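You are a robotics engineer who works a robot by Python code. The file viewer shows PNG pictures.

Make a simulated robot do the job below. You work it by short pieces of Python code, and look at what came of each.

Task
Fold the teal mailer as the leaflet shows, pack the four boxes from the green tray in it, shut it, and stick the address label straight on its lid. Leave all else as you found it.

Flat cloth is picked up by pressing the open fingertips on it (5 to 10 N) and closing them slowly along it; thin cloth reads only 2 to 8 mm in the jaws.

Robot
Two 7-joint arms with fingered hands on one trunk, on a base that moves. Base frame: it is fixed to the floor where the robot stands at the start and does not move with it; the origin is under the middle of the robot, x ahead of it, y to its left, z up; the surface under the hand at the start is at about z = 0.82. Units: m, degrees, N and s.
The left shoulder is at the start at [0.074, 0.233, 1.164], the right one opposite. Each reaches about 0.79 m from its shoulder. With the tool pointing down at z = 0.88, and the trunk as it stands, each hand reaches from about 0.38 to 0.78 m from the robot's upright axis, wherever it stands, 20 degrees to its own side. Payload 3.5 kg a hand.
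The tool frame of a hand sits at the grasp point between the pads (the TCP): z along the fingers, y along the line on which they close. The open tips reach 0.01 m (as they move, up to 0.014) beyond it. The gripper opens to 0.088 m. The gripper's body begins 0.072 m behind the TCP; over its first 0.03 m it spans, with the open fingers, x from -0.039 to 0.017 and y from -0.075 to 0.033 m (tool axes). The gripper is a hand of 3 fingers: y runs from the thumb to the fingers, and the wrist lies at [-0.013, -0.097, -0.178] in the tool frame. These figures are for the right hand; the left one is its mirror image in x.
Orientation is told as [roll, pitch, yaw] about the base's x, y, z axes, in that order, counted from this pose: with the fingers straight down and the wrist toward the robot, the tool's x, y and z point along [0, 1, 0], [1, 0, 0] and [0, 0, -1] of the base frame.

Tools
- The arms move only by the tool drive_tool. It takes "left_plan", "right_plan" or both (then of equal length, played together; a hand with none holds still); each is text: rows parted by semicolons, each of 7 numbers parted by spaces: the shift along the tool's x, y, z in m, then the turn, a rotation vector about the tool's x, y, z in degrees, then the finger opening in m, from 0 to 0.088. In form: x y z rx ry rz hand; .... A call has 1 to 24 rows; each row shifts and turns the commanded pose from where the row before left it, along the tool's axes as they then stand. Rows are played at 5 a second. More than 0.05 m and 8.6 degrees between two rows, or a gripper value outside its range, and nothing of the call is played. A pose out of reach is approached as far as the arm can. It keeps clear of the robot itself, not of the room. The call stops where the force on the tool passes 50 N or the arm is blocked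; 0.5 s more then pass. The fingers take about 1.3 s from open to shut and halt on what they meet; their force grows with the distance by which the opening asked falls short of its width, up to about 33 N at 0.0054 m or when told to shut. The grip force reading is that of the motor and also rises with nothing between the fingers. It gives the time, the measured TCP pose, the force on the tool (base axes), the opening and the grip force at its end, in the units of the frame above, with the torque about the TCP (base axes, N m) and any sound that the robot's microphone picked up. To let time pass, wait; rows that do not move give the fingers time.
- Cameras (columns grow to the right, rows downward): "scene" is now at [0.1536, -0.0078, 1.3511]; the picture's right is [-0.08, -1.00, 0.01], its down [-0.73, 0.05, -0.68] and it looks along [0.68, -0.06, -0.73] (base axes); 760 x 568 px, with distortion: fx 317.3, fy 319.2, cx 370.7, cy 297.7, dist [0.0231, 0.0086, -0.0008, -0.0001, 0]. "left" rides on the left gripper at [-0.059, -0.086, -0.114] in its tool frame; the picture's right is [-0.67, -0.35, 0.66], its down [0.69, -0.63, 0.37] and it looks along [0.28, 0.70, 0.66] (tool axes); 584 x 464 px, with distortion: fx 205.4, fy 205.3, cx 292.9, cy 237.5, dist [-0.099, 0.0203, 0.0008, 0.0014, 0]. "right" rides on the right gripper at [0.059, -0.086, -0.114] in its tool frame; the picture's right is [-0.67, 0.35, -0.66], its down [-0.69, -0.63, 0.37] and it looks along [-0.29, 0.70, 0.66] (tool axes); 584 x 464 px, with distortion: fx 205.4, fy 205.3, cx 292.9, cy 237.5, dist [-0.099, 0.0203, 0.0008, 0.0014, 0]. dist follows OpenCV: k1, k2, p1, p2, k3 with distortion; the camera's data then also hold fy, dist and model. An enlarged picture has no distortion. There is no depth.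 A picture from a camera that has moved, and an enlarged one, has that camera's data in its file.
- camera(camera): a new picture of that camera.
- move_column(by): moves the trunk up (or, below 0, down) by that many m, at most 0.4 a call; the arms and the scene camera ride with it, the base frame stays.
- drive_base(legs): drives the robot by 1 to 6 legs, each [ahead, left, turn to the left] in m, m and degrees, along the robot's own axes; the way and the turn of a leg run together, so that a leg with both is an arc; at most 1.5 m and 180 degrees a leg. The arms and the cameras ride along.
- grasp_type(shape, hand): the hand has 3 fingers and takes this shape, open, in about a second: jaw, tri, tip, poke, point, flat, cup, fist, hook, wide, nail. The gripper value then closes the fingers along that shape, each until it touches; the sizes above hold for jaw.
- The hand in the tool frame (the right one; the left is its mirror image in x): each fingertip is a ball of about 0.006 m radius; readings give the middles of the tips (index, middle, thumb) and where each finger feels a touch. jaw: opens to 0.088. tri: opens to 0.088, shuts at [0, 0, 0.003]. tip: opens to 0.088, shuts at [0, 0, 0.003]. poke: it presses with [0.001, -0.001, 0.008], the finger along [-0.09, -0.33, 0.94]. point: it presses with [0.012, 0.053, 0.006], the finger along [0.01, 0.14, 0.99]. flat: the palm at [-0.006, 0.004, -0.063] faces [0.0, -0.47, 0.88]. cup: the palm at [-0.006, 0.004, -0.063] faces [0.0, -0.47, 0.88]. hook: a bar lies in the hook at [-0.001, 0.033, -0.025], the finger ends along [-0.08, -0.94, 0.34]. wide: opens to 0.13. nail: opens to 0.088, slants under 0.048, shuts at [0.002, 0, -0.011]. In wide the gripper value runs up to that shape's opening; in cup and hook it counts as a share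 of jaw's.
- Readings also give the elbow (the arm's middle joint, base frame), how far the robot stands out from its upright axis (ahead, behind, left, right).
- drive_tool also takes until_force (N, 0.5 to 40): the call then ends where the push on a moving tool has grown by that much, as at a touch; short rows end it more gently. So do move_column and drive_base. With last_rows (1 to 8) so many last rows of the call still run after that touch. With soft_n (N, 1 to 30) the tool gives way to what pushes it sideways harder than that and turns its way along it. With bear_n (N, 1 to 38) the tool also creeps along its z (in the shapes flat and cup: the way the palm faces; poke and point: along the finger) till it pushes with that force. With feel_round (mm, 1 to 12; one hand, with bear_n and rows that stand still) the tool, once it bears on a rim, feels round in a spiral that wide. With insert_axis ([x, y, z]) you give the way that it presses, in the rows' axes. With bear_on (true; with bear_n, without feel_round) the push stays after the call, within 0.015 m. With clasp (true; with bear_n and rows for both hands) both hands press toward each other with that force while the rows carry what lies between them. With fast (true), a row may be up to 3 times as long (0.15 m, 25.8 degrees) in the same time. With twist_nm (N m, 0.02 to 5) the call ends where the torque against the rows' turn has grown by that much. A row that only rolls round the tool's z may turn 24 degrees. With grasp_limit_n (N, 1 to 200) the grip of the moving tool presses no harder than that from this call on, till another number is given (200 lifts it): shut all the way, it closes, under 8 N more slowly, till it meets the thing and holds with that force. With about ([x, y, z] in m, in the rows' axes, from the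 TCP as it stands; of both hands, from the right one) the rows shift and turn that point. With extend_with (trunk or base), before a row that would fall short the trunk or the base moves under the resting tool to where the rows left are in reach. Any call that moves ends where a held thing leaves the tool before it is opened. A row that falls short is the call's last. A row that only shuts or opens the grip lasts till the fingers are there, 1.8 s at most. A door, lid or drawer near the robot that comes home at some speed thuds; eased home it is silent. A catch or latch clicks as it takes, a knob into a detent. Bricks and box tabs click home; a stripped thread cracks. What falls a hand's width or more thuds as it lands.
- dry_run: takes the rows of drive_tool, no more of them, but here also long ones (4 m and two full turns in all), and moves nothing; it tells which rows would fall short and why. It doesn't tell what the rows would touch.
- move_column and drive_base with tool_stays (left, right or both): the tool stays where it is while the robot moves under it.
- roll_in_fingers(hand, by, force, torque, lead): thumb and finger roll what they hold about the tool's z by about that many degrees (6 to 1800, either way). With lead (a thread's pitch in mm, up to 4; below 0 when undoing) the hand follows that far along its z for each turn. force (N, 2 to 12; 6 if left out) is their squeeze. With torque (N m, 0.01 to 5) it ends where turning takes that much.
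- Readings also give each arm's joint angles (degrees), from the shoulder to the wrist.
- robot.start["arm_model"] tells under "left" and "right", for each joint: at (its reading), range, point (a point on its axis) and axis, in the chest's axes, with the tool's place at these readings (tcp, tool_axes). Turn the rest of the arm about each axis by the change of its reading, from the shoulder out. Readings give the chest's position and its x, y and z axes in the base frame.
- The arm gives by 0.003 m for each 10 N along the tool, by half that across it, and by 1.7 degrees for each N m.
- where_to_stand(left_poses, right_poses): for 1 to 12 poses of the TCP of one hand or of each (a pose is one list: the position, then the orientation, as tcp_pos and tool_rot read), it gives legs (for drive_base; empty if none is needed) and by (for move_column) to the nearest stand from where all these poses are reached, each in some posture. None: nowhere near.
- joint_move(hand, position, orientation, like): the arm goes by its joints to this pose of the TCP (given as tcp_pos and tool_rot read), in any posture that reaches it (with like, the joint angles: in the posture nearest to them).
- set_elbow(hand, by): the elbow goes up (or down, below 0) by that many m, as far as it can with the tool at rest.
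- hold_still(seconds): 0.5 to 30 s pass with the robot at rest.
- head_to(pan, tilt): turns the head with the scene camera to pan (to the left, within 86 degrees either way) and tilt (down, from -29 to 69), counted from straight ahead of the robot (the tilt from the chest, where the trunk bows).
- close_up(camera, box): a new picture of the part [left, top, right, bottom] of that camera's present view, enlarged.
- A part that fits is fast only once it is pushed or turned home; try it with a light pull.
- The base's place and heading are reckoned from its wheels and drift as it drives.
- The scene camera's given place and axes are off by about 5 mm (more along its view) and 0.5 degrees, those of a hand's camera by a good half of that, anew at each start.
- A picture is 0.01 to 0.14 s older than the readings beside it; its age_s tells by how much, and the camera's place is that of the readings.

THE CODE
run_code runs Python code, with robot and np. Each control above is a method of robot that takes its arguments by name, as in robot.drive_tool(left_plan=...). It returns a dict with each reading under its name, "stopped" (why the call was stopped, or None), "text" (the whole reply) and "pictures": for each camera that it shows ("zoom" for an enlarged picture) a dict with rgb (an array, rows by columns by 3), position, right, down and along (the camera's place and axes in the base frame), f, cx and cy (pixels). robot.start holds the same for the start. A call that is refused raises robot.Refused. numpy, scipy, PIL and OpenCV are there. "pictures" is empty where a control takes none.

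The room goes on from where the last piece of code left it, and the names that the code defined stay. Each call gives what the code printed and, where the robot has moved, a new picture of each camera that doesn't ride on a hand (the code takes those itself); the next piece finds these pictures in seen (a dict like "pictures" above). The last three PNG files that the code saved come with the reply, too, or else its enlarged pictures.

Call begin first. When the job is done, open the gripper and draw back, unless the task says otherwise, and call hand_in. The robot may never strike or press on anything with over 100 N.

Request:
begin()

```text
The code runs in /workdir/runs/start0.
time: 0.0
left_tcp_pos: [0.4543, 0.0727, 1.0915]
left_tool_rot: [0.0, 0.1, 0.1]
left_ft_force: [-0.6, -0.1, 0.5]
left_wrist_torque: [0.01, 0.0, 0.03]
left_finger_gap: 0.0876
left_finger_force: 0.1
left_shape: jaw
left_fingertips: [[-0.005, 0.0494, 0.002], [0.0092, 0.0496, 0.003], [-0.0001, -0.0497, 0.0004]]
left_joint angles: [103.7, 55.6, -66.6, 122.3, 109.3, -113.3, 126.1]
left_elbow: [0.3321, 0.3726, 1.2432]
right_tcp_pos: [0.4187, -0.3296, 1.1032]
right_tool_rot: [0.1, 0.1, 0.0]
right_ft_force: [0.1, 0.1, 0.3]
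right_wrist_torque: [-0.05, -0.02, 0.04]
right_finger_gap: 0.0877
right_finger_force: 0.1
right_shape: jaw
right_fingertips: [[0.0052, 0.0493, 0.0026], [-0.0087, 0.0496, 0.0028], [-0.0006, -0.0508, 0.0016]]
right_joint angles: [20.0, 140.6, -9.0, 127.5, 121.0, -40.8, 51.3]
right_elbow: [0.0627, -0.4365, 1.3783]
trunk travel left (down, up): [-0.225, 0.23]
robot x, y, heading: [-0.0009, -0.0013, 0.2]
stands out: [0.519, 0.23, 0.43, 0.51]
chest position: [0.0147, -0.0006, 1.1489]
chest axes: [[0.9898, 0.0001, -0.1423], [0.0, 1.0, 0.0007], [0.1423, -0.0007, 0.9898]]
head pan, tilt: [-4.4, 39.0]
at 0 s; pictures: scene
```

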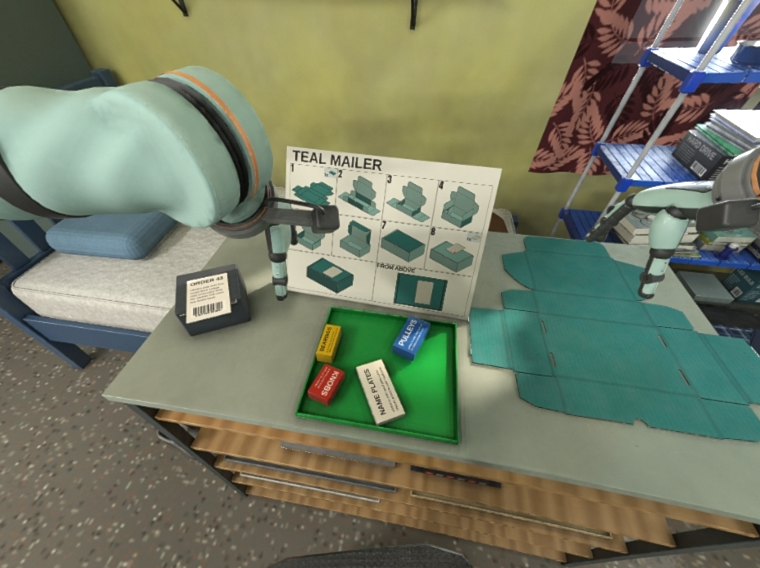

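```python
from PIL import Image
import cv2
def save(p,name):
    Image.fromarray(p['rgb']).save(name)
r=robot.close_up(camera='scene',box=[280,140,510,325]); save(r['pictures']['zoom'],'a.png')
print(r['text'])
r=robot.close_up(camera='scene',box=[460,220,760,450]); save(r['pictures']['zoom'],'b.png')
r=robot.close_up(camera='scene',box=[160,250,470,460]); save(r['pictures']['zoom'],'c.png')
print(robot.start.keys())
print(robot.start['arm_model'])
print({k:v for k,v in robot.start['pictures']['scene'].items() if k!='rgb'})
```

```text
3.11 times; it has an f, cx and cy of its own
dict_keys(['stopped', 'text', 'time', 'left_tcp_pos', 'left_tool_rot', 'left_ft_force', 'left_wrist_torque', 'left_finger_gap', 'left_finger_force', 'left_shape', 'left_fingertips', 'left_joint angles', 'left_elbow', 'right_tcp_pos', 'right_tool_rot', 'right_ft_force', 'right_wrist_torque', 'right_finger_gap', 'right_finger_force', 'right_shape', 'right_fingertips', 'right_joint angles', 'right_elbow', 'trunk travel left (down, up)', 'robot x, y, heading', 'stands out', 'chest position', 'chest axes', 'head pan, tilt', 'pictures', 'arm_model'])
{'left': {'at': [103.73, 55.59, -66.63, 122.28, 109.34, -113.32, 126.08], 'range': [[-66.0, 170.0], [-23.0, 147.0], [-147.0, 147.0], [2.0, 144.0], [-164.0, 164.0], [-164.0, 164.0], [-172.0, 172.0]], 'point': [[0.0369, 0.1738, 0.0008], [0.0562, 0.2339, 0.0243], [0.1249, 0.2826, 0.0571], [0.2985, 0.3718, 0.1419], [0.3225, 0.2807, 0.1596], [0.319, 0.0865, 0.169], [0.358, 0.0865, 0.1303]], 'axis': [[0.0007, -0.9555, -0.2949], [-0.2398, -0.2864, 0.9276], [-0.7604, -0.5386, -0.3629], [0.4595, -0.0513, -0.8867], [0.018, 0.9987, -0.0485], [-0.8483, 0.5091, -0.1457], [-0.7103, 0.0003, 0.7039]], 'slides': [False, False, False, False, False, False, False], 'tcp':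 [0.4404, 0.0737, 0.007], 'tool_axes': [[-0.0008, 1.0, -0.0013], [0.9896, 0.001, 0.1436], [0.1436, -0.0011, -0.9896]]}, 'right': {'at': [19.98, 140.64, -9.01, 127.46, 121.01, -40.8, 51.33], 'range': [[-66.0, 170.0], [-23.0, 147.0], [-147.0, 147.0], [2.0, 144.0], [-164.0, 164.0], [-164.0, 164.0], [-172.0, 172.0]], 'point': [[0.0369, -0.1722, 0.001], [0.0437, -0.2393, 0.0022], [0.0265, -0.2974, 0.0692], [0.0145, -0.4336, 0.2322], [0.1084, -0.4142, 0.229], [0.2809, -0.3411, 0.1773], [0.32, -0.3411, 0.1386]], 'axis': [[-0.0008, -0.9551, 0.2962], [-0.939, -0.1011, -0.3288], [-0.1903, -0.6435, 0.7414], [-0.136, 0.7652, 0.6292], [0.8875, 0.3763, -0.2659], [0.8313, -0.5408, 0.1283], [0.7105, 0.0003, -0.7037]], 'slides': [False, False, False, False, False, False, False], 'tcp': [0.4024, -0.3283, 0.0153], 'tool_axes': [[-0.0004, 1.0, 0.0001], [0.9896, 0.0003, 0.1439], [0.1439, 0.0002, -0.9896]]}}
{'position': array([ 0.1536, -0.0078,  1.3511]), 'right': array([-0.0765, -0.997 ,  0.0103]), 'down': array([-0.732 ,  0.0491, -0.6795]), 'along': array([ 0.677 , -0.0595, -0.7336]), 'f': 317.3, 'cx': 370.7, 'cy': 297.7, 'fy': 319.2, 'dist': array([ 0.0231,  0.0086, -0.0008, -0.0001,  0.    ]), 'model': 'radial', 'age_s': 0.076}
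at 0 s; pictures: a.png, b.png, c.png
```

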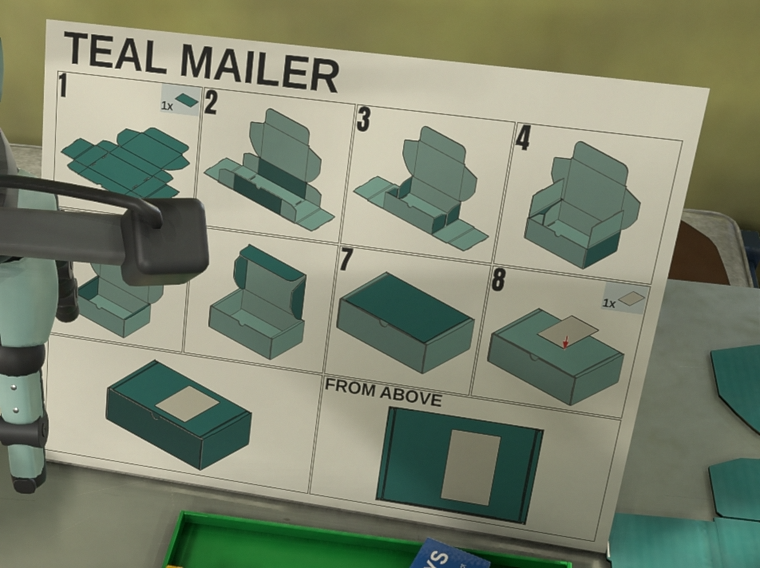

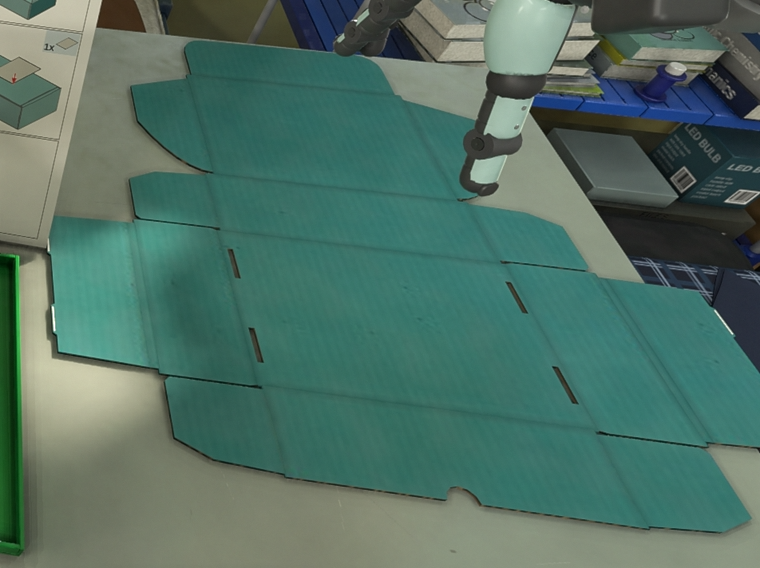

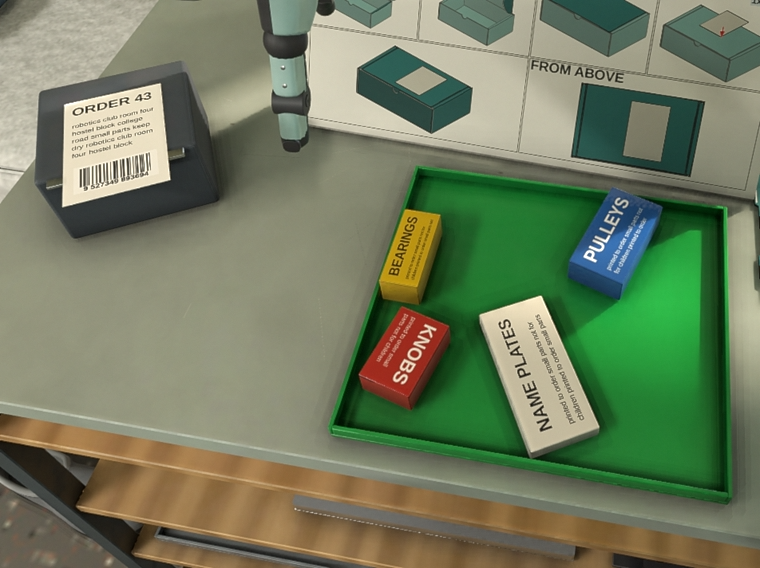

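```python
from scipy.spatial.transform import Rotation as Rot
import time, math
R0=np.array([[0,1,0],[1,0,0],[0,0,-1.]]).T
def rpy2R(rpy): return Rot.from_euler('xyz',rpy,degrees=True).as_matrix()@R0
def R2rpy(R): return Rot.from_matrix(R@R0.T).as_euler('xyz',degrees=True)
S={'last':robot.start}
def upd(r):
    if 'left_tcp_pos' in r: S['last']=r
    return r
def pose(h):
    r=S['last']; return np.array(r[h+'_tcp_pos'],float), rpy2R(r[h+'_tool_rot'])
def Kd(c):
    K=np.array([[c['f'],0,c['cx']],[0,c.get('fy',c['f']),c['cy']],[0,0,1.]])
    d=np.array(c.get('dist',np.zeros(5)),float)
    return K,d
def Rc(c):
    R=np.array([c['right'],c['down'],c['along']],float).T
    u,_,vt=np.linalg.svd(R); return u@vt
def ray(c,uv):
    K,d=Kd(c)
    n=cv2.undistortPointsIter(np.array([[uv]],float),K,d,None,None,(3,100,1e-9))[0,0]
    v=Rc(c)@np.array([n[0],n[1],1.]); return np.array(c['position'],float),v/np.linalg.norm(v)
def onz(c,uv,z):
    o,v=ray(c,uv); return o+v*(z-o[2])/v[2]
def proj(c,P):
    K,d=Kd(c); P=np.atleast_2d(np.array(P,float))
    Q=(P-np.array(c['position']))@Rc(c)
    return cv2.projectPoints(Q.reshape(-1,1,3),np.zeros(3),np.zeros(3),K,d)[0].reshape(-1,2)
def tri(obs):
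    A=np.zeros((3,3));b=np.zeros(3)
    for c,uv in obs:
        o,v=ray(c,uv);M=np.eye(3)-np.outer(v,v);A+=M;b+=M@o
    p=np.linalg.solve(A,b)
    return p,[float(np.linalg.norm(np.cross(p-ray(c,uv)[0],ray(c,uv)[1]))) for c,uv in obs]
def cam(n,name=None):
    p=robot.camera(camera=n)['pictures'][n]
    if name: save(p,name)
    return p
def zoom(n,box,name=None):
    p=robot.close_up(camera=n,box=[int(b) for b in box])['pictures']['zoom']
    if name: save(p,name)
    return p
np.set_printoptions(precision=4,suppress=True,linewidth=160)
L=cam('left','a.png');Rr=cam('right','b.png')
sc0=robot.start['pictures']['scene']
for uv in [(104,396),(759,520),(500,234),(672,253),(471,308),(471,361),(520,399),(759,440),(525,238),(603,245),(545,328),(550,360),(669,343),(684,377)]:
    print(uv,onz(sc0,uv,0.82))
```

```text
(104, 396) [0.4446 0.4267 0.82  ]
(759, 520) [ 0.2035 -0.5416  0.82  ]
(500, 234) [ 0.8602 -0.4306  0.82  ]
(672, 253) [ 0.7467 -0.8385  0.82  ]
(471, 308) [ 0.5978 -0.2707  0.82  ]
(471, 361) [ 0.4656 -0.2314  0.82  ]
(520, 399) [ 0.3848 -0.2948  0.82  ]
(759, 440) [ 0.2998 -0.6369  0.82  ]
(525, 238) [ 0.8375 -0.4927  0.82  ]
(603, 245) [ 0.7921 -0.6859  0.82  ]
(545, 328) [ 0.5332 -0.409   0.82  ]
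(550, 360) [ 0.4578 -0.3838  0.82  ]
(669, 343) [ 0.4813 -0.6349  0.82  ]
(684, 377) [ 0.4087 -0.6078  0.82  ]
at 0 s; pictures: a.png, b.png
```

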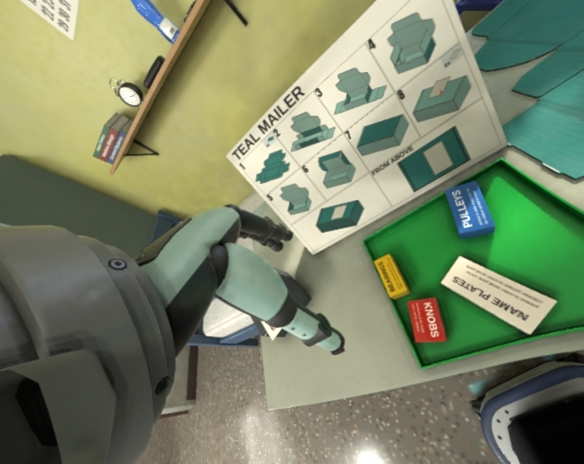

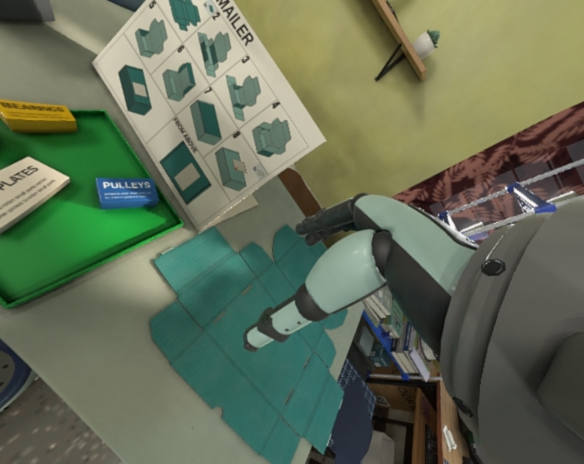

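```python
from scipy.spatial.transform import Slerp
G={'left':0.088,'right':0.088}
def interp(p0,Ra,p1,Rb,n):
    rv=Rot.from_matrix(Ra.T@Rb).as_rotvec()
    return [(p0+(p1-p0)*k/n, Ra@Rot.from_rotvec(rv*k/n).as_matrix()) for k in range(1,n+1)]
def nsteps(p0,Ra,p1,Rb,ds,da):
    a=np.degrees(np.linalg.norm(Rot.from_matrix(Ra.T@Rb).as_rotvec()))
    return max(1,int(np.ceil(np.linalg.norm(p1-p0)/ds-1e-6)),int(np.ceil(a/da-1e-6)))
def torows(p,R,seq):
    rows=[]
    for q,Q,g in seq:
        d=R.T@(q-p); rv=np.degrees(Rot.from_matrix(R.T@Q).as_rotvec())
        rows.append('%.5f %.5f %.5f %.3f %.3f %.3f %.4f'%(*d,*rv,g)); p,R=q,Q
    return rows
def asR(o,Rcur):
    if o is None: return Rcur
    o=np.array(o,float)
    return o if o.shape==(3,3) else rpy2R(o)
def st(r=None,hands=('left','right')):
    r=r or S['last']
    for h in hands:
        print(h,'p',r[h+'_tcp_pos'],'rot',r[h+'_tool_rot'],'F',r[h+'_ft_force'],'T',r[h+'_wrist_torque'],'gap',r[h+'_finger_gap'],'gf',r[h+'_finger_force'])
BASEKEYS=set(robot.start.keys())
def extra(r):
    out=[]
    for l in r['text'].split('\n'):
        k=l.split(':')[0]
        if k not in BASEKEYS and l.strip(): out.append(l)
    return out
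def build(h,wps,ds,da):
    p,R=pose(h); g=G[h]; seq=[]
    for w in wps:
        q=p if w[0] is None else np.array(w[0],float); Q=asR(w[1] if len(w)>1 else None,R)
        g=w[2] if len(w)>2 and w[2] is not None else g
        n=w[3] if len(w)>3 else nsteps(p,R,q,Q,ds,da)
        seq+=[(a,b,g) for a,b in interp(p,R,q,Q,n)]; p,R=q,Q
    return seq
def play(seqs,quiet=False,**kw):
    n=max(len(s) for s in seqs.values())
    for h in seqs:
        seqs[h]=seqs[h]+[seqs[h][-1]]*(n-len(seqs[h]))
    rows={h:torows(*pose(h),seqs[h]) for h in seqs}
    for i in range(0,n,24):
        r=upd(robot.drive_tool(**{h+'_plan':'; '.join(rows[h][i:i+24]) for h in seqs},**kw))
        for h in seqs: G[h]=seqs[h][min(n,i+24)-1][2]
        e=extra(r)
        if e and not quiet: print(e)
        if r['stopped']: 
            if not quiet: print('STOPPED',r['stopped'])
            break
    if not quiet: st(r,list(seqs))
    return r
def go(h,*wps,ds=0.04,da=8,**kw):
    return play({h:build(h,wps,ds,da)},**kw)
def go2(lw,rw,ds=0.04,da=8,**kw):
    return play({'left':build('left',lw,ds,da),'right':build('right',rw,ds,da)},**kw)
def dry(h,*wps):
    p,R=pose(h)
    seq=build(h,wps,10,170)
    return robot.dry_run(**{h+'_plan':'; '.join(torows(p,R,seq))})['text']
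r=go('left',([0.42,0.30,1.09],[0,0,0]))
print(r['text'])
zoom('scene',[280,140,400,260],'a.png');zoom('scene',[380,150,510,280],'b.png');zoom('scene',[280,190,400,310],'c.png')
```

```text
["left joints allow a turn about the tool's z of: [90.0, -60.0]"]
left p [0.4197, 0.299, 1.0891] rot [0.0, 0.1, 0.0] F [0.4, -0.2, -0.9] T [-0.02, 0.0, 0.0] gap 0.0876 gf 0.0
time: 2.3
left_tcp_pos: [0.4197, 0.299, 1.0891]
left_tool_rot: [0.0, 0.1, 0.0]
left_ft_force: [0.4, -0.2, -0.9]
left_wrist_torque: [-0.02, 0.0, 0.0]
left_finger_gap: 0.0876
left_finger_force: 0.0
left_shape: jaw
left_fingertips: [[-0.005, 0.0494, 0.002], [0.0092, 0.0496, 0.003], [-0.0001, -0.0497, 0.0004]]
left_joint angles: [78.5, 105.5, -51.0, 134.3, 107.7, -81.8, 80.3]
left_elbow: [0.1227, 0.5175, 1.2516]
right_tcp_pos: [0.4184, -0.3284, 1.1036]
right_tool_rot: [0.1, 0.1, 0.0]
right_ft_force: [-0.3, 0.1, -0.5]
right_wrist_torque: [0.0, -0.02, 0.0]
right_finger_gap: 0.0878
right_finger_force: 0.2
right_shape: jaw
right_fingertips: [[0.0052, 0.0493, 0.0026], [-0.0087, 0.0496, 0.0028], [-0.0006, -0.0508, 0.0016]]
right_joint angles: [19.6, 140.6, -8.7, 127.2, 121.2, -40.9, 51.3]
right_elbow: [0.0661, -0.4377, 1.3755]
left joints allow a turn about the tool's z of: [90.0, -60.0]
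trunk travel left (down, up): [-0.225, 0.23]
robot x, y, heading: [-0.0009, -0.0013, 0.2]
stands out: [0.483, 0.23, 0.593, 0.509]
chest position: [0.0136, 0.0013, 1.1468]
chest axes: [[0.99, 0.0001, -0.1414], [-0.0001, 1.0, -0.0002], [0.1414, 0.0002, 0.99]]
head pan, tilt: [-4.4, 39.0]
at 2 s; pictures: scene, a.png, b.png, c.png
```

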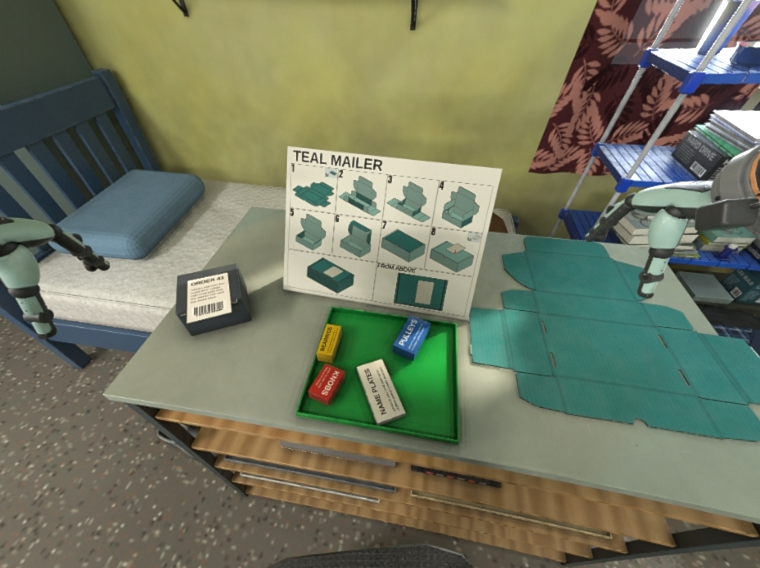

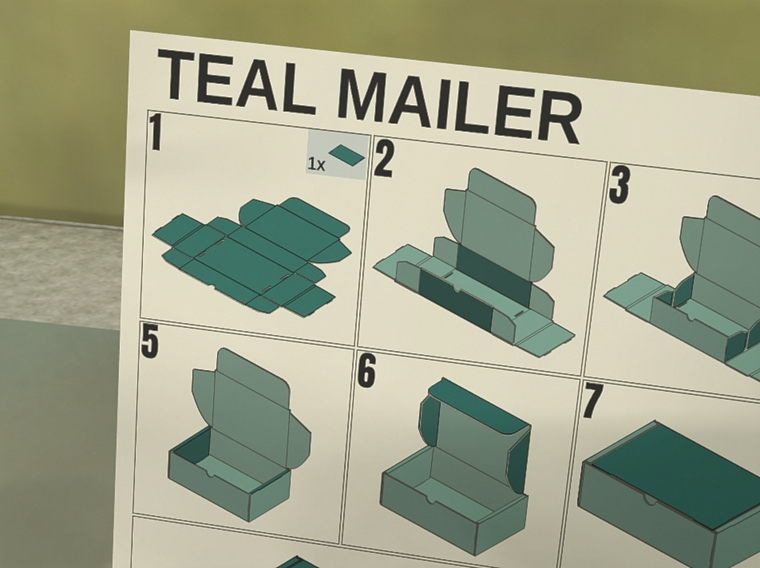

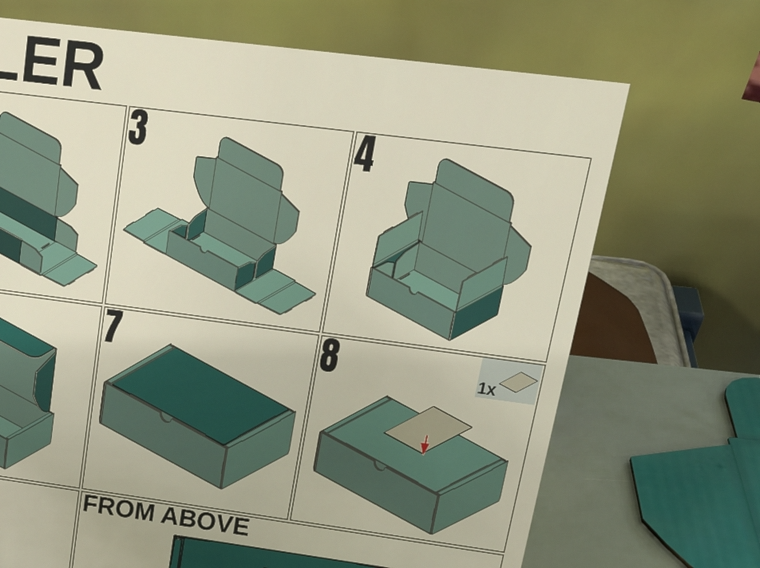

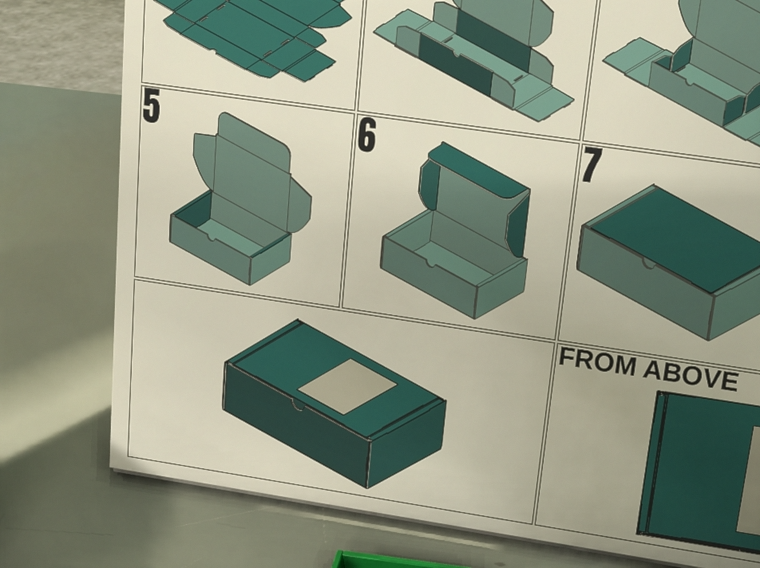

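```python
def grid(ims,cols,name):
    rows=[np.hstack(ims[i:i+cols]) for i in range(0,len(ims),cols)]
    Image.fromarray(np.vstack(rows)).save(name)
a=zoom('scene',[335,165,435,225],'a.png')
b=zoom('scene',[425,175,495,280],'b.png')
c=zoom('scene',[370,235,480,320],'c.png')
print(a['rgb'].shape)
```

```text
(568, 760, 3)
at 2 s; pictures: a.png, b.png, c.png
```

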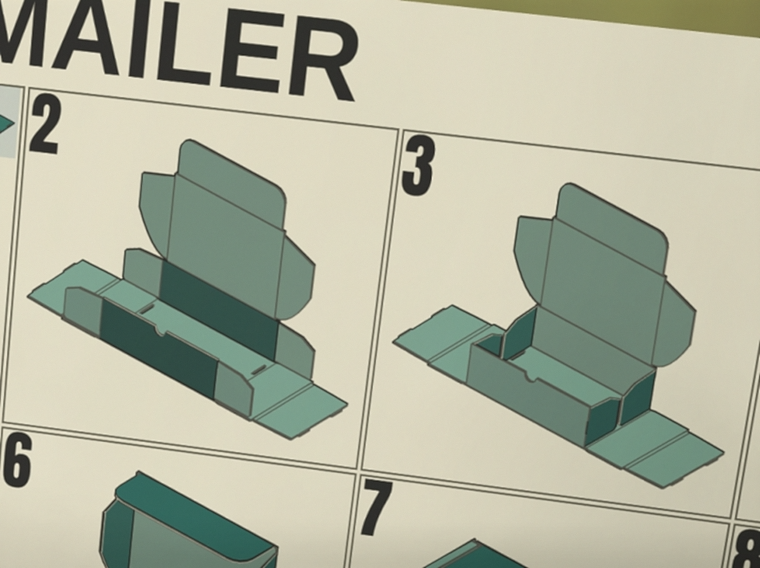

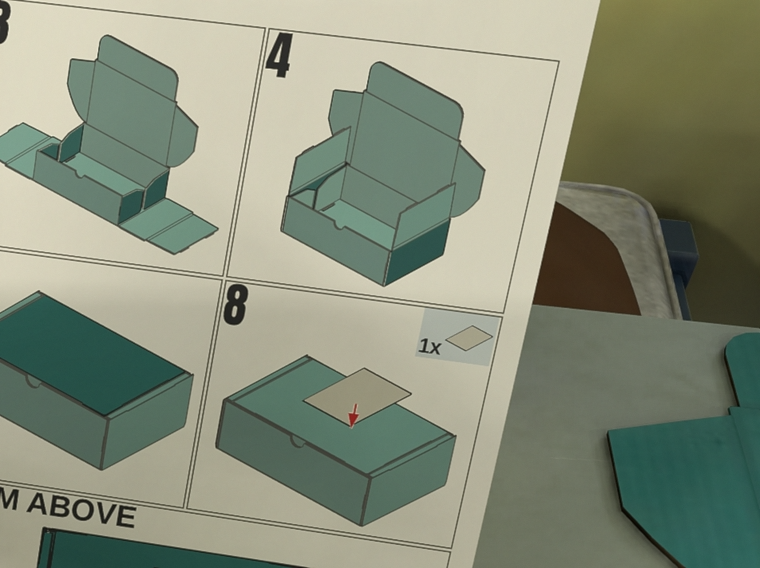

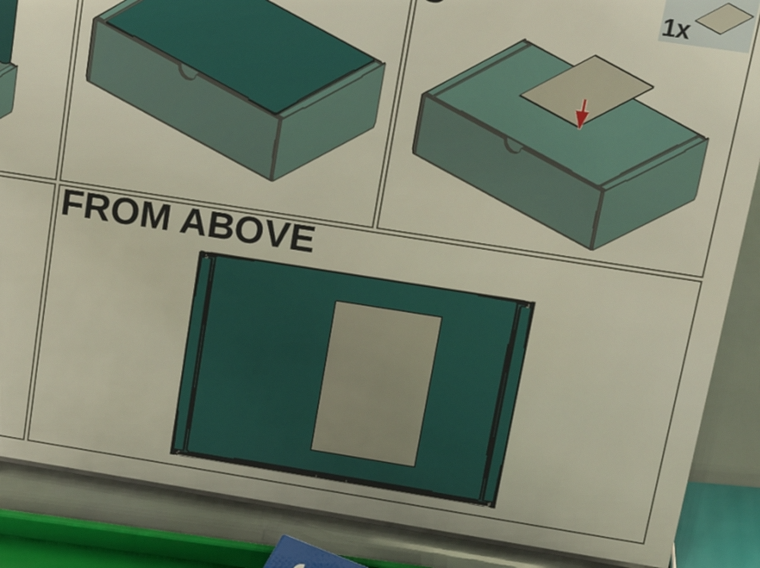

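```python
r=upd(robot.head_to(pan=-55,tilt=45))
c1=cam('scene','a.png')
r=upd(robot.head_to(pan=-80,tilt=60))
c2=cam('scene','b.png')
r=upd(robot.head_to(pan=0,tilt=69))
c3=cam('scene','c.png')
r=upd(robot.head_to(pan=-35,tilt=45))
```

```text
at 9 s; pictures: scene, a.png, b.png, c.png
```

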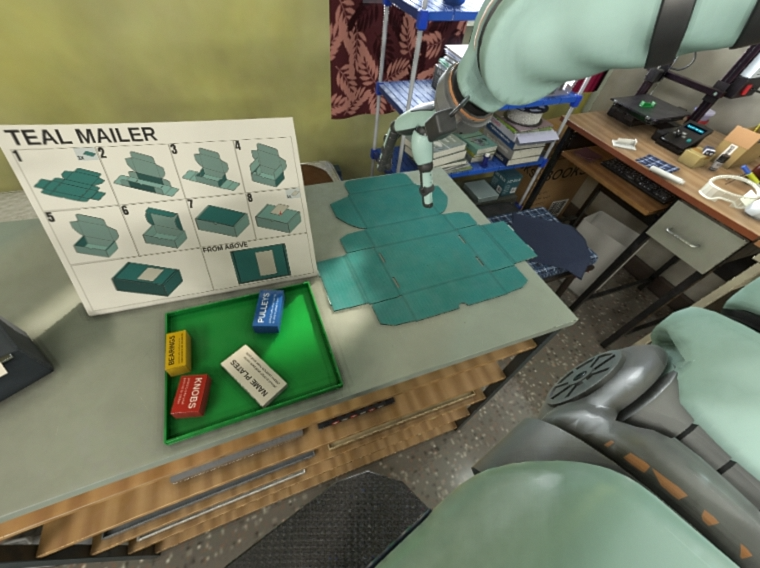

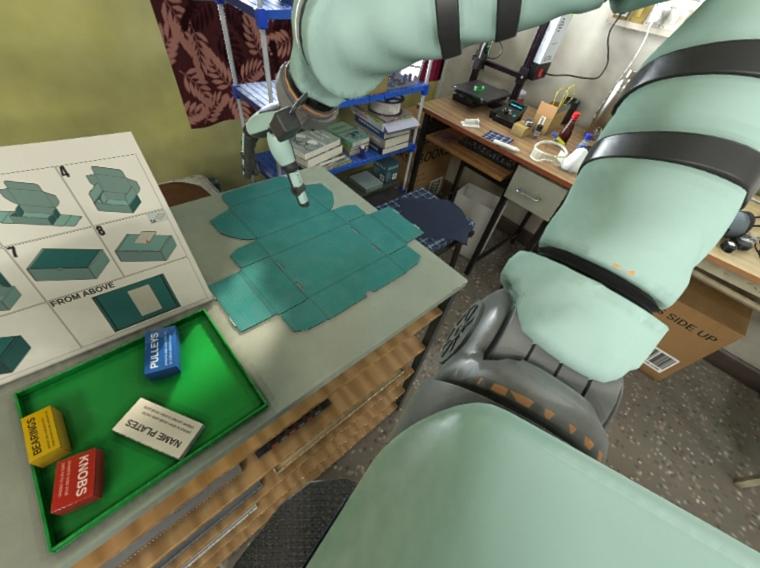

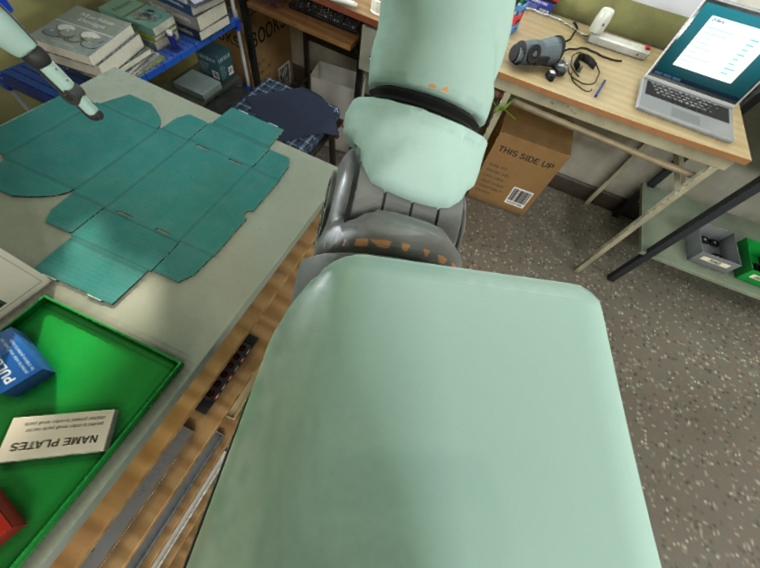

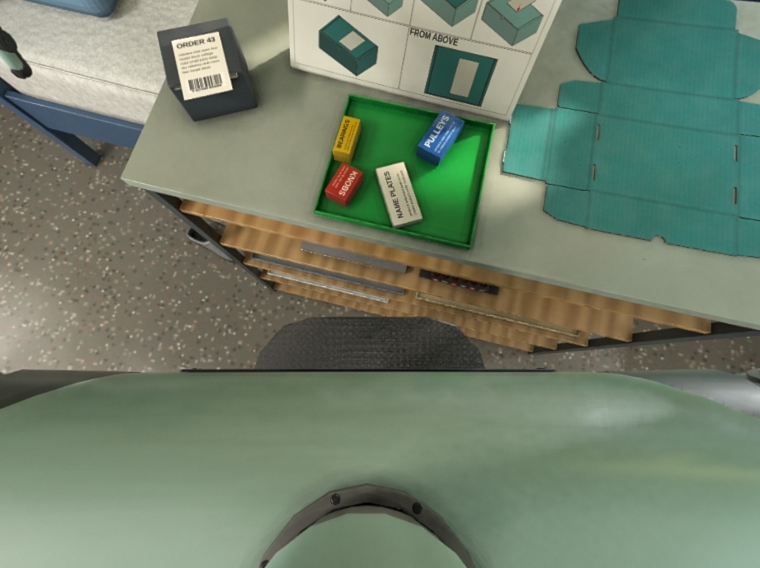

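```python
print('desk leg',onz(c2,(578,270),0),'box',onz(c2,(520,215),0),onz(c2,(470,198),0),'leg2',onz(c2,(610,278),0))
print('table corner',onz(c2,(335,168),0.82),onz(c1,(467,278),0.82),onz(seen['scene'],(578,320),0.82))
print('table leg',onz(c3,(532,350),0),onz(c3,(275,290),0),'base',onz(c3,(370,317),0.25),onz(c3,(370,317),0.1))
def ortho(c,origin,ang,xr,yr,z,res=0.001):
    # picture up = +u (ahead), picture right = -v
    a=np.radians(ang);eu=np.array([np.cos(a),np.sin(a),0]);ev=np.array([-np.sin(a),np.cos(a),0])
    us=np.arange(xr[1],xr[0],-res);vs=np.arange(yr[1],yr[0],-res)
    U,V=np.meshgrid(us,vs,indexing='ij')
    P=np.array([origin[0],origin[1],z])+U[...,None]*eu+V[...,None]*ev
    uv=proj(c,P.reshape(-1,3)).reshape(U.shape+(2,)).astype(np.float32)
    return cv2.remap(c['rgb'],uv[...,0],uv[...,1],cv2.INTER_CUBIC)
z1=zoom('scene',[300,150,560,345])
im=ortho(z1,(0.47,-0.51),-14,(-0.3,0.45),(-0.4,0.4),0.822)
Image.fromarray(im).save('a.png')
```

```text
desk leg [-1.0937 -1.2882  0.    ] box [-0.7754 -1.6128  0.    ] [-0.4592 -1.6576  0.    ] leg2 [-1.2767 -1.2827  0.    ]
table corner [ 0.1926 -0.6708  0.82  ] [ 0.1772 -0.6769  0.82  ] [ 0.1737 -0.6654  0.82  ]
table leg [ 0.2036 -0.6584  0.    ] [0.4559 0.4086 0.    ] base [0.2971 0.002  0.25  ] [0.3224 0.0023 0.1   ]
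at 9 s; pictures: a.png
```

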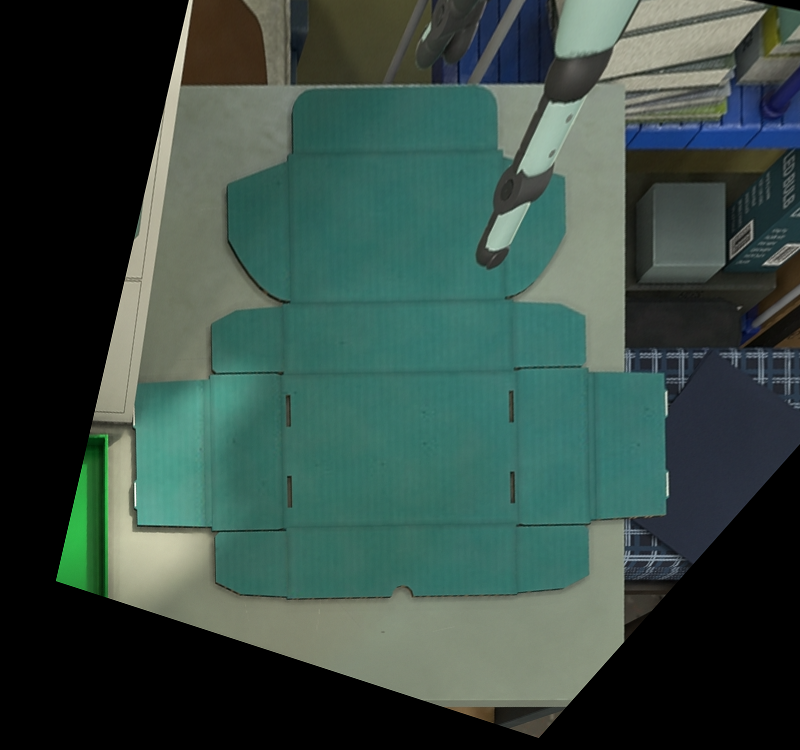

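```python
r=upd(robot.drive_base(legs=[[-0.05,0,0],[0,0,-14.2],[0,-0.39,0]]))
print(r['text'])
r=upd(robot.head_to(pan=0,tilt=50))
```

```text
time: 12.5
left_tcp_pos: [0.3338, -0.1884, 1.0878]
left_tool_rot: [-0.1, -0.1, -14.2]
left_ft_force: [0.1, 0.2, 0.4]
left_wrist_torque: [0.01, 0.02, 0.02]
left_finger_gap: 0.0876
left_finger_force: 0.0
left_shape: jaw
left_fingertips: [[-0.005, 0.0494, 0.002], [0.0092, 0.0496, 0.003], [-0.0001, -0.0497, 0.0004]]
left_joint angles: [78.6, 105.4, -50.9, 134.4, 107.6, -81.8, 80.5]
left_elbow: [0.0992, 0.0959, 1.2477]
right_tcp_pos: [0.1791, -0.7972, 1.1033]
right_tool_rot: [0.0, 0.2, -14.1]
right_ft_force: [-0.4, 0.6, -0.1]
right_wrist_torque: [-0.06, -0.01, 0.01]
right_finger_gap: 0.0878
right_finger_force: 0.2
right_shape: jaw
right_fingertips: [[0.0052, 0.0493, 0.0026], [-0.0087, 0.0496, 0.0028], [-0.0006, -0.0508, 0.0016]]
right_joint angles: [19.6, 140.5, -8.7, 127.2, 121.2, -40.9, 51.3]
right_elbow: [-0.1909, -0.8128, 1.3725]
trunk travel left (down, up): [-0.225, 0.23]
robot x, y, heading: [-0.1443, -0.3746, -14.2]
stands out: [0.483, 0.251, 0.595, 0.506]
chest position: [-0.1315, -0.3781, 1.1491]
chest axes: [[0.9597, -0.2427, -0.1416], [0.2448, 0.9696, -0.0024], [0.1378, -0.0323, 0.9899]]
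head pan, tilt: [-35.0, 44.9]
at 14 s; pictures: scene
```

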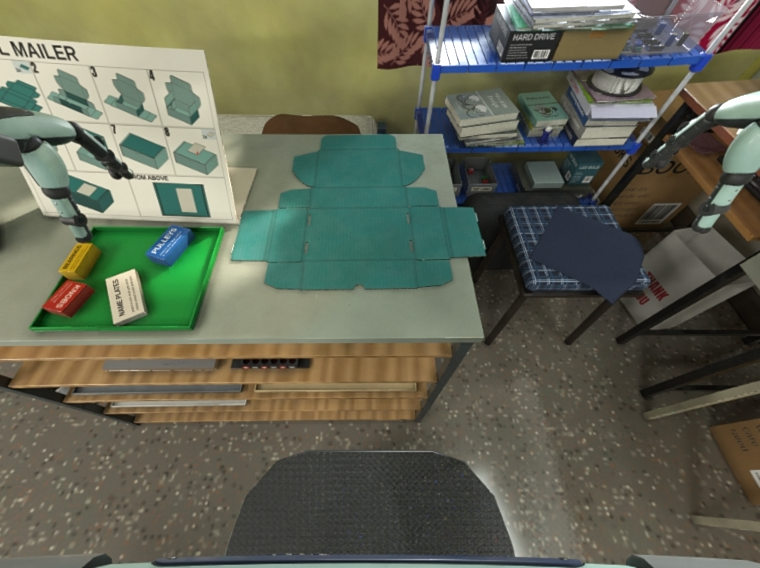

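```python
HW=-14.2
Rw=Rot.from_euler('z',HW,degrees=True).as_matrix()
def pose(h):
    r=S['last']; return Rw.T@np.array(r[h+'_tcp_pos'],float), Rw.T@rpy2R(r[h+'_tool_rot'])
def toW(c):
    c=dict(c)
    for k in ('position','right','down','along'): c[k]=Rw.T@np.array(c[k],float)
    return c
def cam(n,name=None):
    p=toW(robot.camera(camera=n)['pictures'][n])
    if name: save(p,name)
    return p
def zoom(n,box,name=None):
    p=toW(robot.close_up(camera=n,box=[int(b) for b in box])['pictures']['zoom'])
    if name: save(p,name)
    return p
def F(h,r=None):
    r=r or S['last']; return Rw.T@np.array(r[h+'_ft_force'],float)
def st(r=None,hands=('left','right')):
    r=r or S['last']
    for h in hands:
        print(h,'p',Rw.T@np.array(r[h+'_tcp_pos']),'rot',np.round(R2rpy(Rw.T@rpy2R(r[h+'_tool_rot'])),1),'F',np.round(F(h,r),1),'gap',r[h+'_finger_gap'],'gf',r[h+'_finger_force'],'q',np.round(r[h+'_joint angles']).astype(int).tolist())
def basepos():
    b=S['last']['robot x, y, heading']; return Rw.T@np.array([b[0],b[1],0]), b[2]-HW
st(); print(basepos())
s=cam('scene')
for z in (0.15,0.2,0.25,0.3,0.35,0.4):
    print(z,onz(s,(365,451),z)-basepos()[0],onz(s,(227,555),z)-basepos()[0],onz(s,(512,555),z)-basepos()[0])
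print('edge',onz(s,(483,337),0.82),onz(s,(10,342),0.82),'leg',onz(s,(417,421),0),onz(s,(135,423),0))
z2=zoom('scene',[220,125,500,335],'a.png')
im=ortho(z2,(0.58,-0.38),0,(-0.3,0.45),(-0.4,0.4),0.822)
Image.fromarray(im).save('b.png')
```

```text
left p [ 0.3696 -0.1029  1.0894] rot [ 0.  -0.1 -0. ] F [ 0.8 -0.2  0.1] gap 0.0876 gf 0.1 q [79, 105, -51, 134, 108, -82, 80]
right p [ 0.369  -0.7311  1.1036] rot [0.1 0.2 0.1] F [ 0.3 -0.2  0.1] gap 0.0878 gf 0.2 q [20, 141, -9, 127, 121, -41, 51]
(array([-0.048 , -0.3983,  0.    ]), 0.0)
0.15 [0.2724 0.0157 0.15  ] [0.0076 0.4108 0.15  ] [ 0.0091 -0.4123  0.15  ]
0.2 [0.2668 0.0149 0.2   ] [0.0132 0.3933 0.2   ] [ 0.0146 -0.395   0.2   ]
0.25 [0.2613 0.014  0.25  ] [0.0188 0.3758 0.25  ] [ 0.0201 -0.3778  0.25  ]
0.3 [0.2557 0.0132 0.3   ] [0.0244 0.3583 0.3   ] [ 0.0257 -0.3606  0.3   ]
0.35 [0.2502 0.0124 0.35  ] [0.03   0.3409 0.35  ] [ 0.0312 -0.3434  0.35  ]
0.4 [0.2446 0.0116 0.4   ] [0.0356 0.3234 0.4   ] [ 0.0367 -0.3262  0.4   ]
edge [ 0.3326 -0.6011  0.82  ] [0.3239 0.2117 0.82  ] leg [ 0.3488 -0.5863  0.    ] [0.3457 0.5236 0.    ]
at 14 s; pictures: a.png, b.png
```

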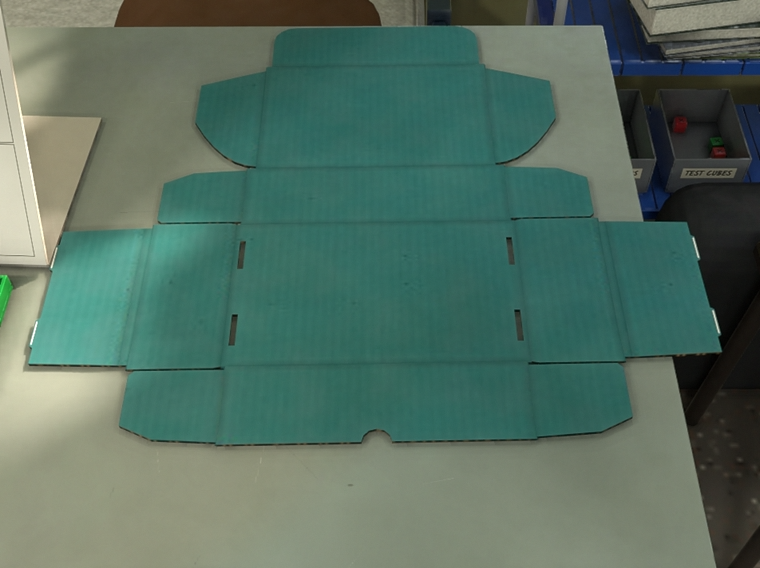

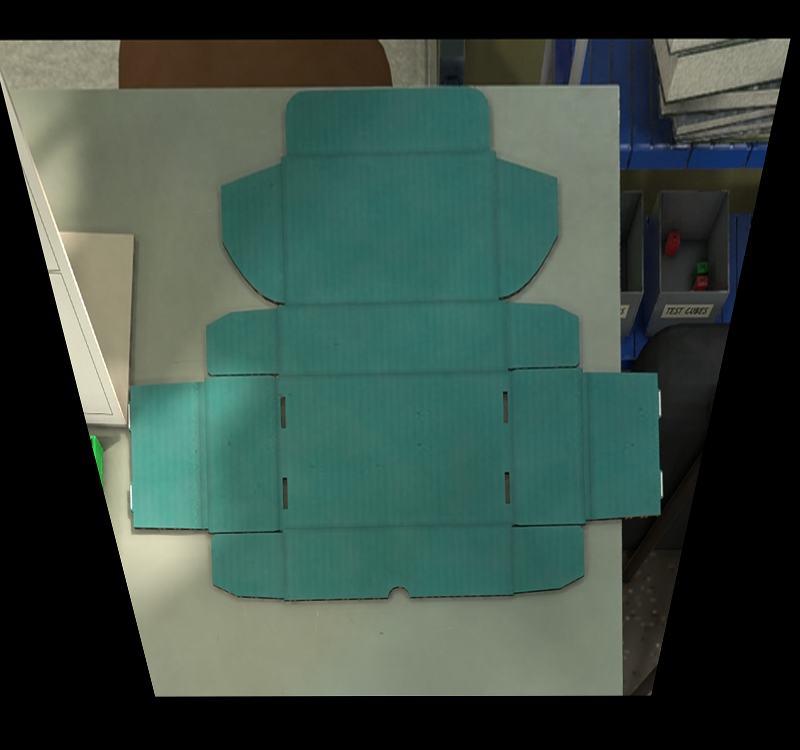

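```python
AM=robot.start['arm_model']
def rotm(ax,a):
    x,y,z=ax;c=math.cos(a);s=math.sin(a);C=1-c
    return np.array([[c+x*x*C,x*y*C-z*s,x*z*C+y*s],[y*x*C+z*s,c+y*y*C,y*z*C-x*s],[z*x*C-y*s,z*y*C+x*s,c+z*z*C]])
for h in AM:
    m=AM[h]; m['ax']=np.array(m['axis'])/np.linalg.norm(m['axis'],axis=1)[:,None]; m['pt']=np.array(m['point']); m['q0']=np.array(m['at']); m['rg']=np.array(m['range'])
    u,_,vt=np.linalg.svd(np.array(m['tool_axes']).T); m['R']=u@vt
def chest():
    r=S['last']; u,_,vt=np.linalg.svd(np.array(r['chest axes']).T)
    return Rw.T@np.array(r['chest position']), Rw.T@(u@vt)
def fk(h,q,ch=None,full=False):
    m=AM[h]; cp,cR=ch or chest()
    R=cR.copy();t=cp.copy();pts=[];axs=[]
    for i in range(7):
        pts.append(R@m['pt'][i]+t);axs.append(R@m['ax'][i])
        Q=rotm(m['ax'][i],math.radians(q[i]-m['q0'][i]))
        t=t+R@(m['pt'][i]-Q@m['pt'][i]);R=R@Q
    p=R@np.array(m['tcp'])+t;Rt=R@m['R']
    if full: return p,Rt,np.array(pts),np.array(axs)
    return p,Rt
def ik(h,p,R,q0=None,ch=None,it=80,margin=3):
    m=AM[h]; q=np.array(S['last'][h+'_joint angles'] if q0 is None else q0,float); ch=ch or chest()
    lo,hi=m['rg'][:,0]+margin,m['rg'][:,1]-margin
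    for k in range(it):
        pp,RR,pts,axs=fk(h,q,ch,True)
        e=np.r_[p-pp,0.2*Rot.from_matrix(R@RR.T).as_rotvec()]
        if np.linalg.norm(e)<2e-4: break
        J=np.vstack([np.cross(axs,pp-pts).T,0.2*axs.T])
        w=np.ones(7)
        for _ in range(3):
            Jw=J*w
            dq=np.degrees(Jw.T@np.linalg.solve(Jw@Jw.T+1e-4*np.eye(6),e))
            bad=((q<=lo+1e-6)&(dq<0))|((q>=hi-1e-6)&(dq>0))
            if not bad.any(): break
            w[bad]=0
        dq*=min(1,15/max(1e-9,np.abs(dq).max()))
        q=np.clip(q+dq,lo,hi)
    return q,np.linalg.norm(e),pts
rng=np.random.default_rng(0)
def iks(h,p,o,n=12,ch=None):
    R=asR(o,None);m=AM[h];out=[]
    for k in range(n):
        q0=None if k==0 else rng.uniform(m['rg'][:,0],m['rg'][:,1])
        q,e,pts=ik(h,np.array(p,float),R,q0,ch)
        if e<1e-3: out.append((q,pts))
    return out
for h in ('left','right'):
    p,R,pts,axs=fk(h,S['last'][h+'_joint angles'],full=True); print(p-pose(h)[0],R2rpy(R)); print((pts-p)@R); print(axs@R)
r=upd(robot.grasp_type(shape='nail',hand='right'))
r=go('right',([0.40,-0.50,1.0],[0,0,0],0.045))
print(r['right_fingertips'])
cam('right','a.png');cam('left','b.png')
```

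```text
[-0.0013  0.0005  0.0019] [-0.0692 -0.2856  0.0316]
[[-0.1258 -0.365  -0.0539]
 [-0.0631 -0.3435 -0.0661]
 [ 0.0233 -0.337  -0.0917]
 [ 0.2203 -0.2947 -0.16  ]
 [ 0.1652 -0.2175 -0.1738]
 [ 0.0127 -0.0969 -0.1778]
 [ 0.0127 -0.0638 -0.1339]]
[[-0.9552 -0.0425  0.2928]
 [-0.29    0.3304 -0.8982]
 [-0.9566 -0.072   0.2824]
 [ 0.2431  0.337   0.9096]
 [ 0.784  -0.6204  0.0203]
 [-0.1429 -0.9831  0.1146]
 [-0.     -0.6019 -0.7986]]
[-0.0009  0.0009  0.0026] [ 0.0669 -0.037  -0.0344]
[[ 0.1558 -0.3648 -0.0377]
 [ 0.0887 -0.358  -0.0379]
 [ 0.0307 -0.3651 -0.1068]
 [-0.1053 -0.3528 -0.27  ]
 [-0.0858 -0.2603 -0.2535]
 [-0.0127 -0.0969 -0.1778]
 [-0.0128 -0.0638 -0.1339]]
[[-0.9547  0.0425 -0.2946]
 [-0.1006 -0.9775  0.1855]
 [-0.6427 -0.0784 -0.7621]
 [ 0.766  -0.0459 -0.6412]
 [ 0.3763  0.8407  0.3895]
 [-0.5414  0.8407 -0.0073]
 [-0.      0.6018  0.7986]]
["right joints allow a turn about the tool's z of: [30.0, -140.0]"]
right p [ 0.3993 -0.5018  1.0017] rot [-0.1 -0.2 -0.1] F [-0.6 -0.8  0.6] gap 0.0429 gf 0.0 q [78, 52, -56, 130, 96, -124, 129]
[[0.0003, 0.0283, -0.0105], [-0.0078, -0.0033, -0.0397], [0.0006, -0.0285, -0.011]]
at 18 s; pictures: scene, a.png, b.png
```

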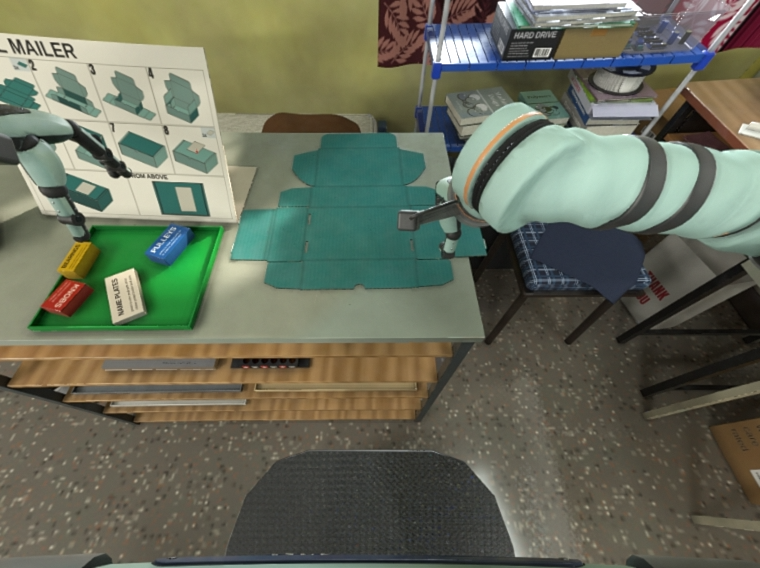

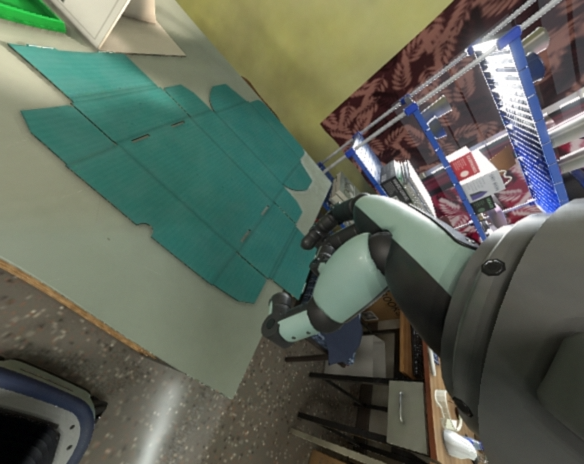

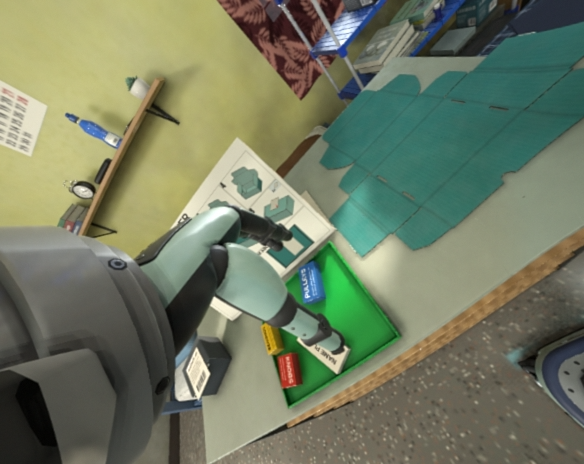

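```python
r=go('right',([0.48,-0.42,1.03],[0,0,90],0.045))
def zat(P,half=0.08,name=None,n='scene'):
    c=cam(n); uv=proj(c,P)[0]; d=np.linalg.norm(np.array(P)-c['position']); w=half/d*c['f']
    H,W_=c['rgb'].shape[:2]
    return zoom(n,[max(0,uv[0]-w),max(0,uv[1]-w*0.75),min(W_,uv[0]+w),min(H,uv[1]+w*0.75)],name)
ims=[]
for sh,g in (('nail',0.045),('nail',0.0),('poke',None),('point',None),('flat',None),('hook',None),('jaw',0.0),('tip',0.0)):
    r=upd(robot.grasp_type(shape=sh,hand='right'))
    if g is not None: r=go('right',(None,None,g,1),quiet=True)
    print(sh,g,r['right_fingertips'],r['right_finger_gap'])
    ims.append(zat(pose('right')[0]+[0,-0.02,0.04],0.13)['rgb'])
grid(ims[:4],2,'a.png');grid(ims[4:],2,'b.png')
```

```text
["right joints allow a turn about the tool's z of: [170.0, -50.0]"]
right p [ 0.4805 -0.4177  1.0299] rot [ 0.  -0.1 90.4] F [ 1.3  0.2 -0.3] gap 0.0429 gf 0.1 q [76, 29, -32, 81, 120, -108, 1]
nail 0.045 [[-0.0001, 0.0281, -0.0102], [-0.0079, -0.0034, -0.0402], [0.0004, -0.0288, -0.0107]] 0.0446
nail 0.0 [[0.0043, 0.0041, -0.0102], [-0.0075, -0.003, -0.0393], [0.0029, -0.0065, -0.0115]] 0.0001
poke None [[0.0025, 0.0034, 0.0024], [-0.008, -0.0033, -0.0348], [0.0103, 0.0014, -0.0313]] 0.0001
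point None [[0.0119, 0.0569, -0.0014], [-0.008, -0.0056, -0.0455], [0.0163, 0.027, -0.0225]] 0.0001
flat None [[0.0101, 0.0794, -0.0189], [-0.0092, 0.083, -0.0098], [0.0349, 0.0468, -0.0387]] 0.0001
hook None [[0.008, 0.0299, -0.0124], [-0.0093, 0.0328, -0.0076], [0.0414, 0.0415, -0.0343]] 0.0403
jaw 0.0 [[0.005, 0.034, 0.0046], [-0.0091, 0.0031, 0.004], [0.0002, -0.003, 0.0032]] 0.0085
tip 0.0 [[0.002, 0.0001, 0.0032], [-0.0065, -0.003, -0.0406], [0.0001, -0.0076, 0.003]] 0.0001
at 47 s; pictures: scene, a.png, b.png
```

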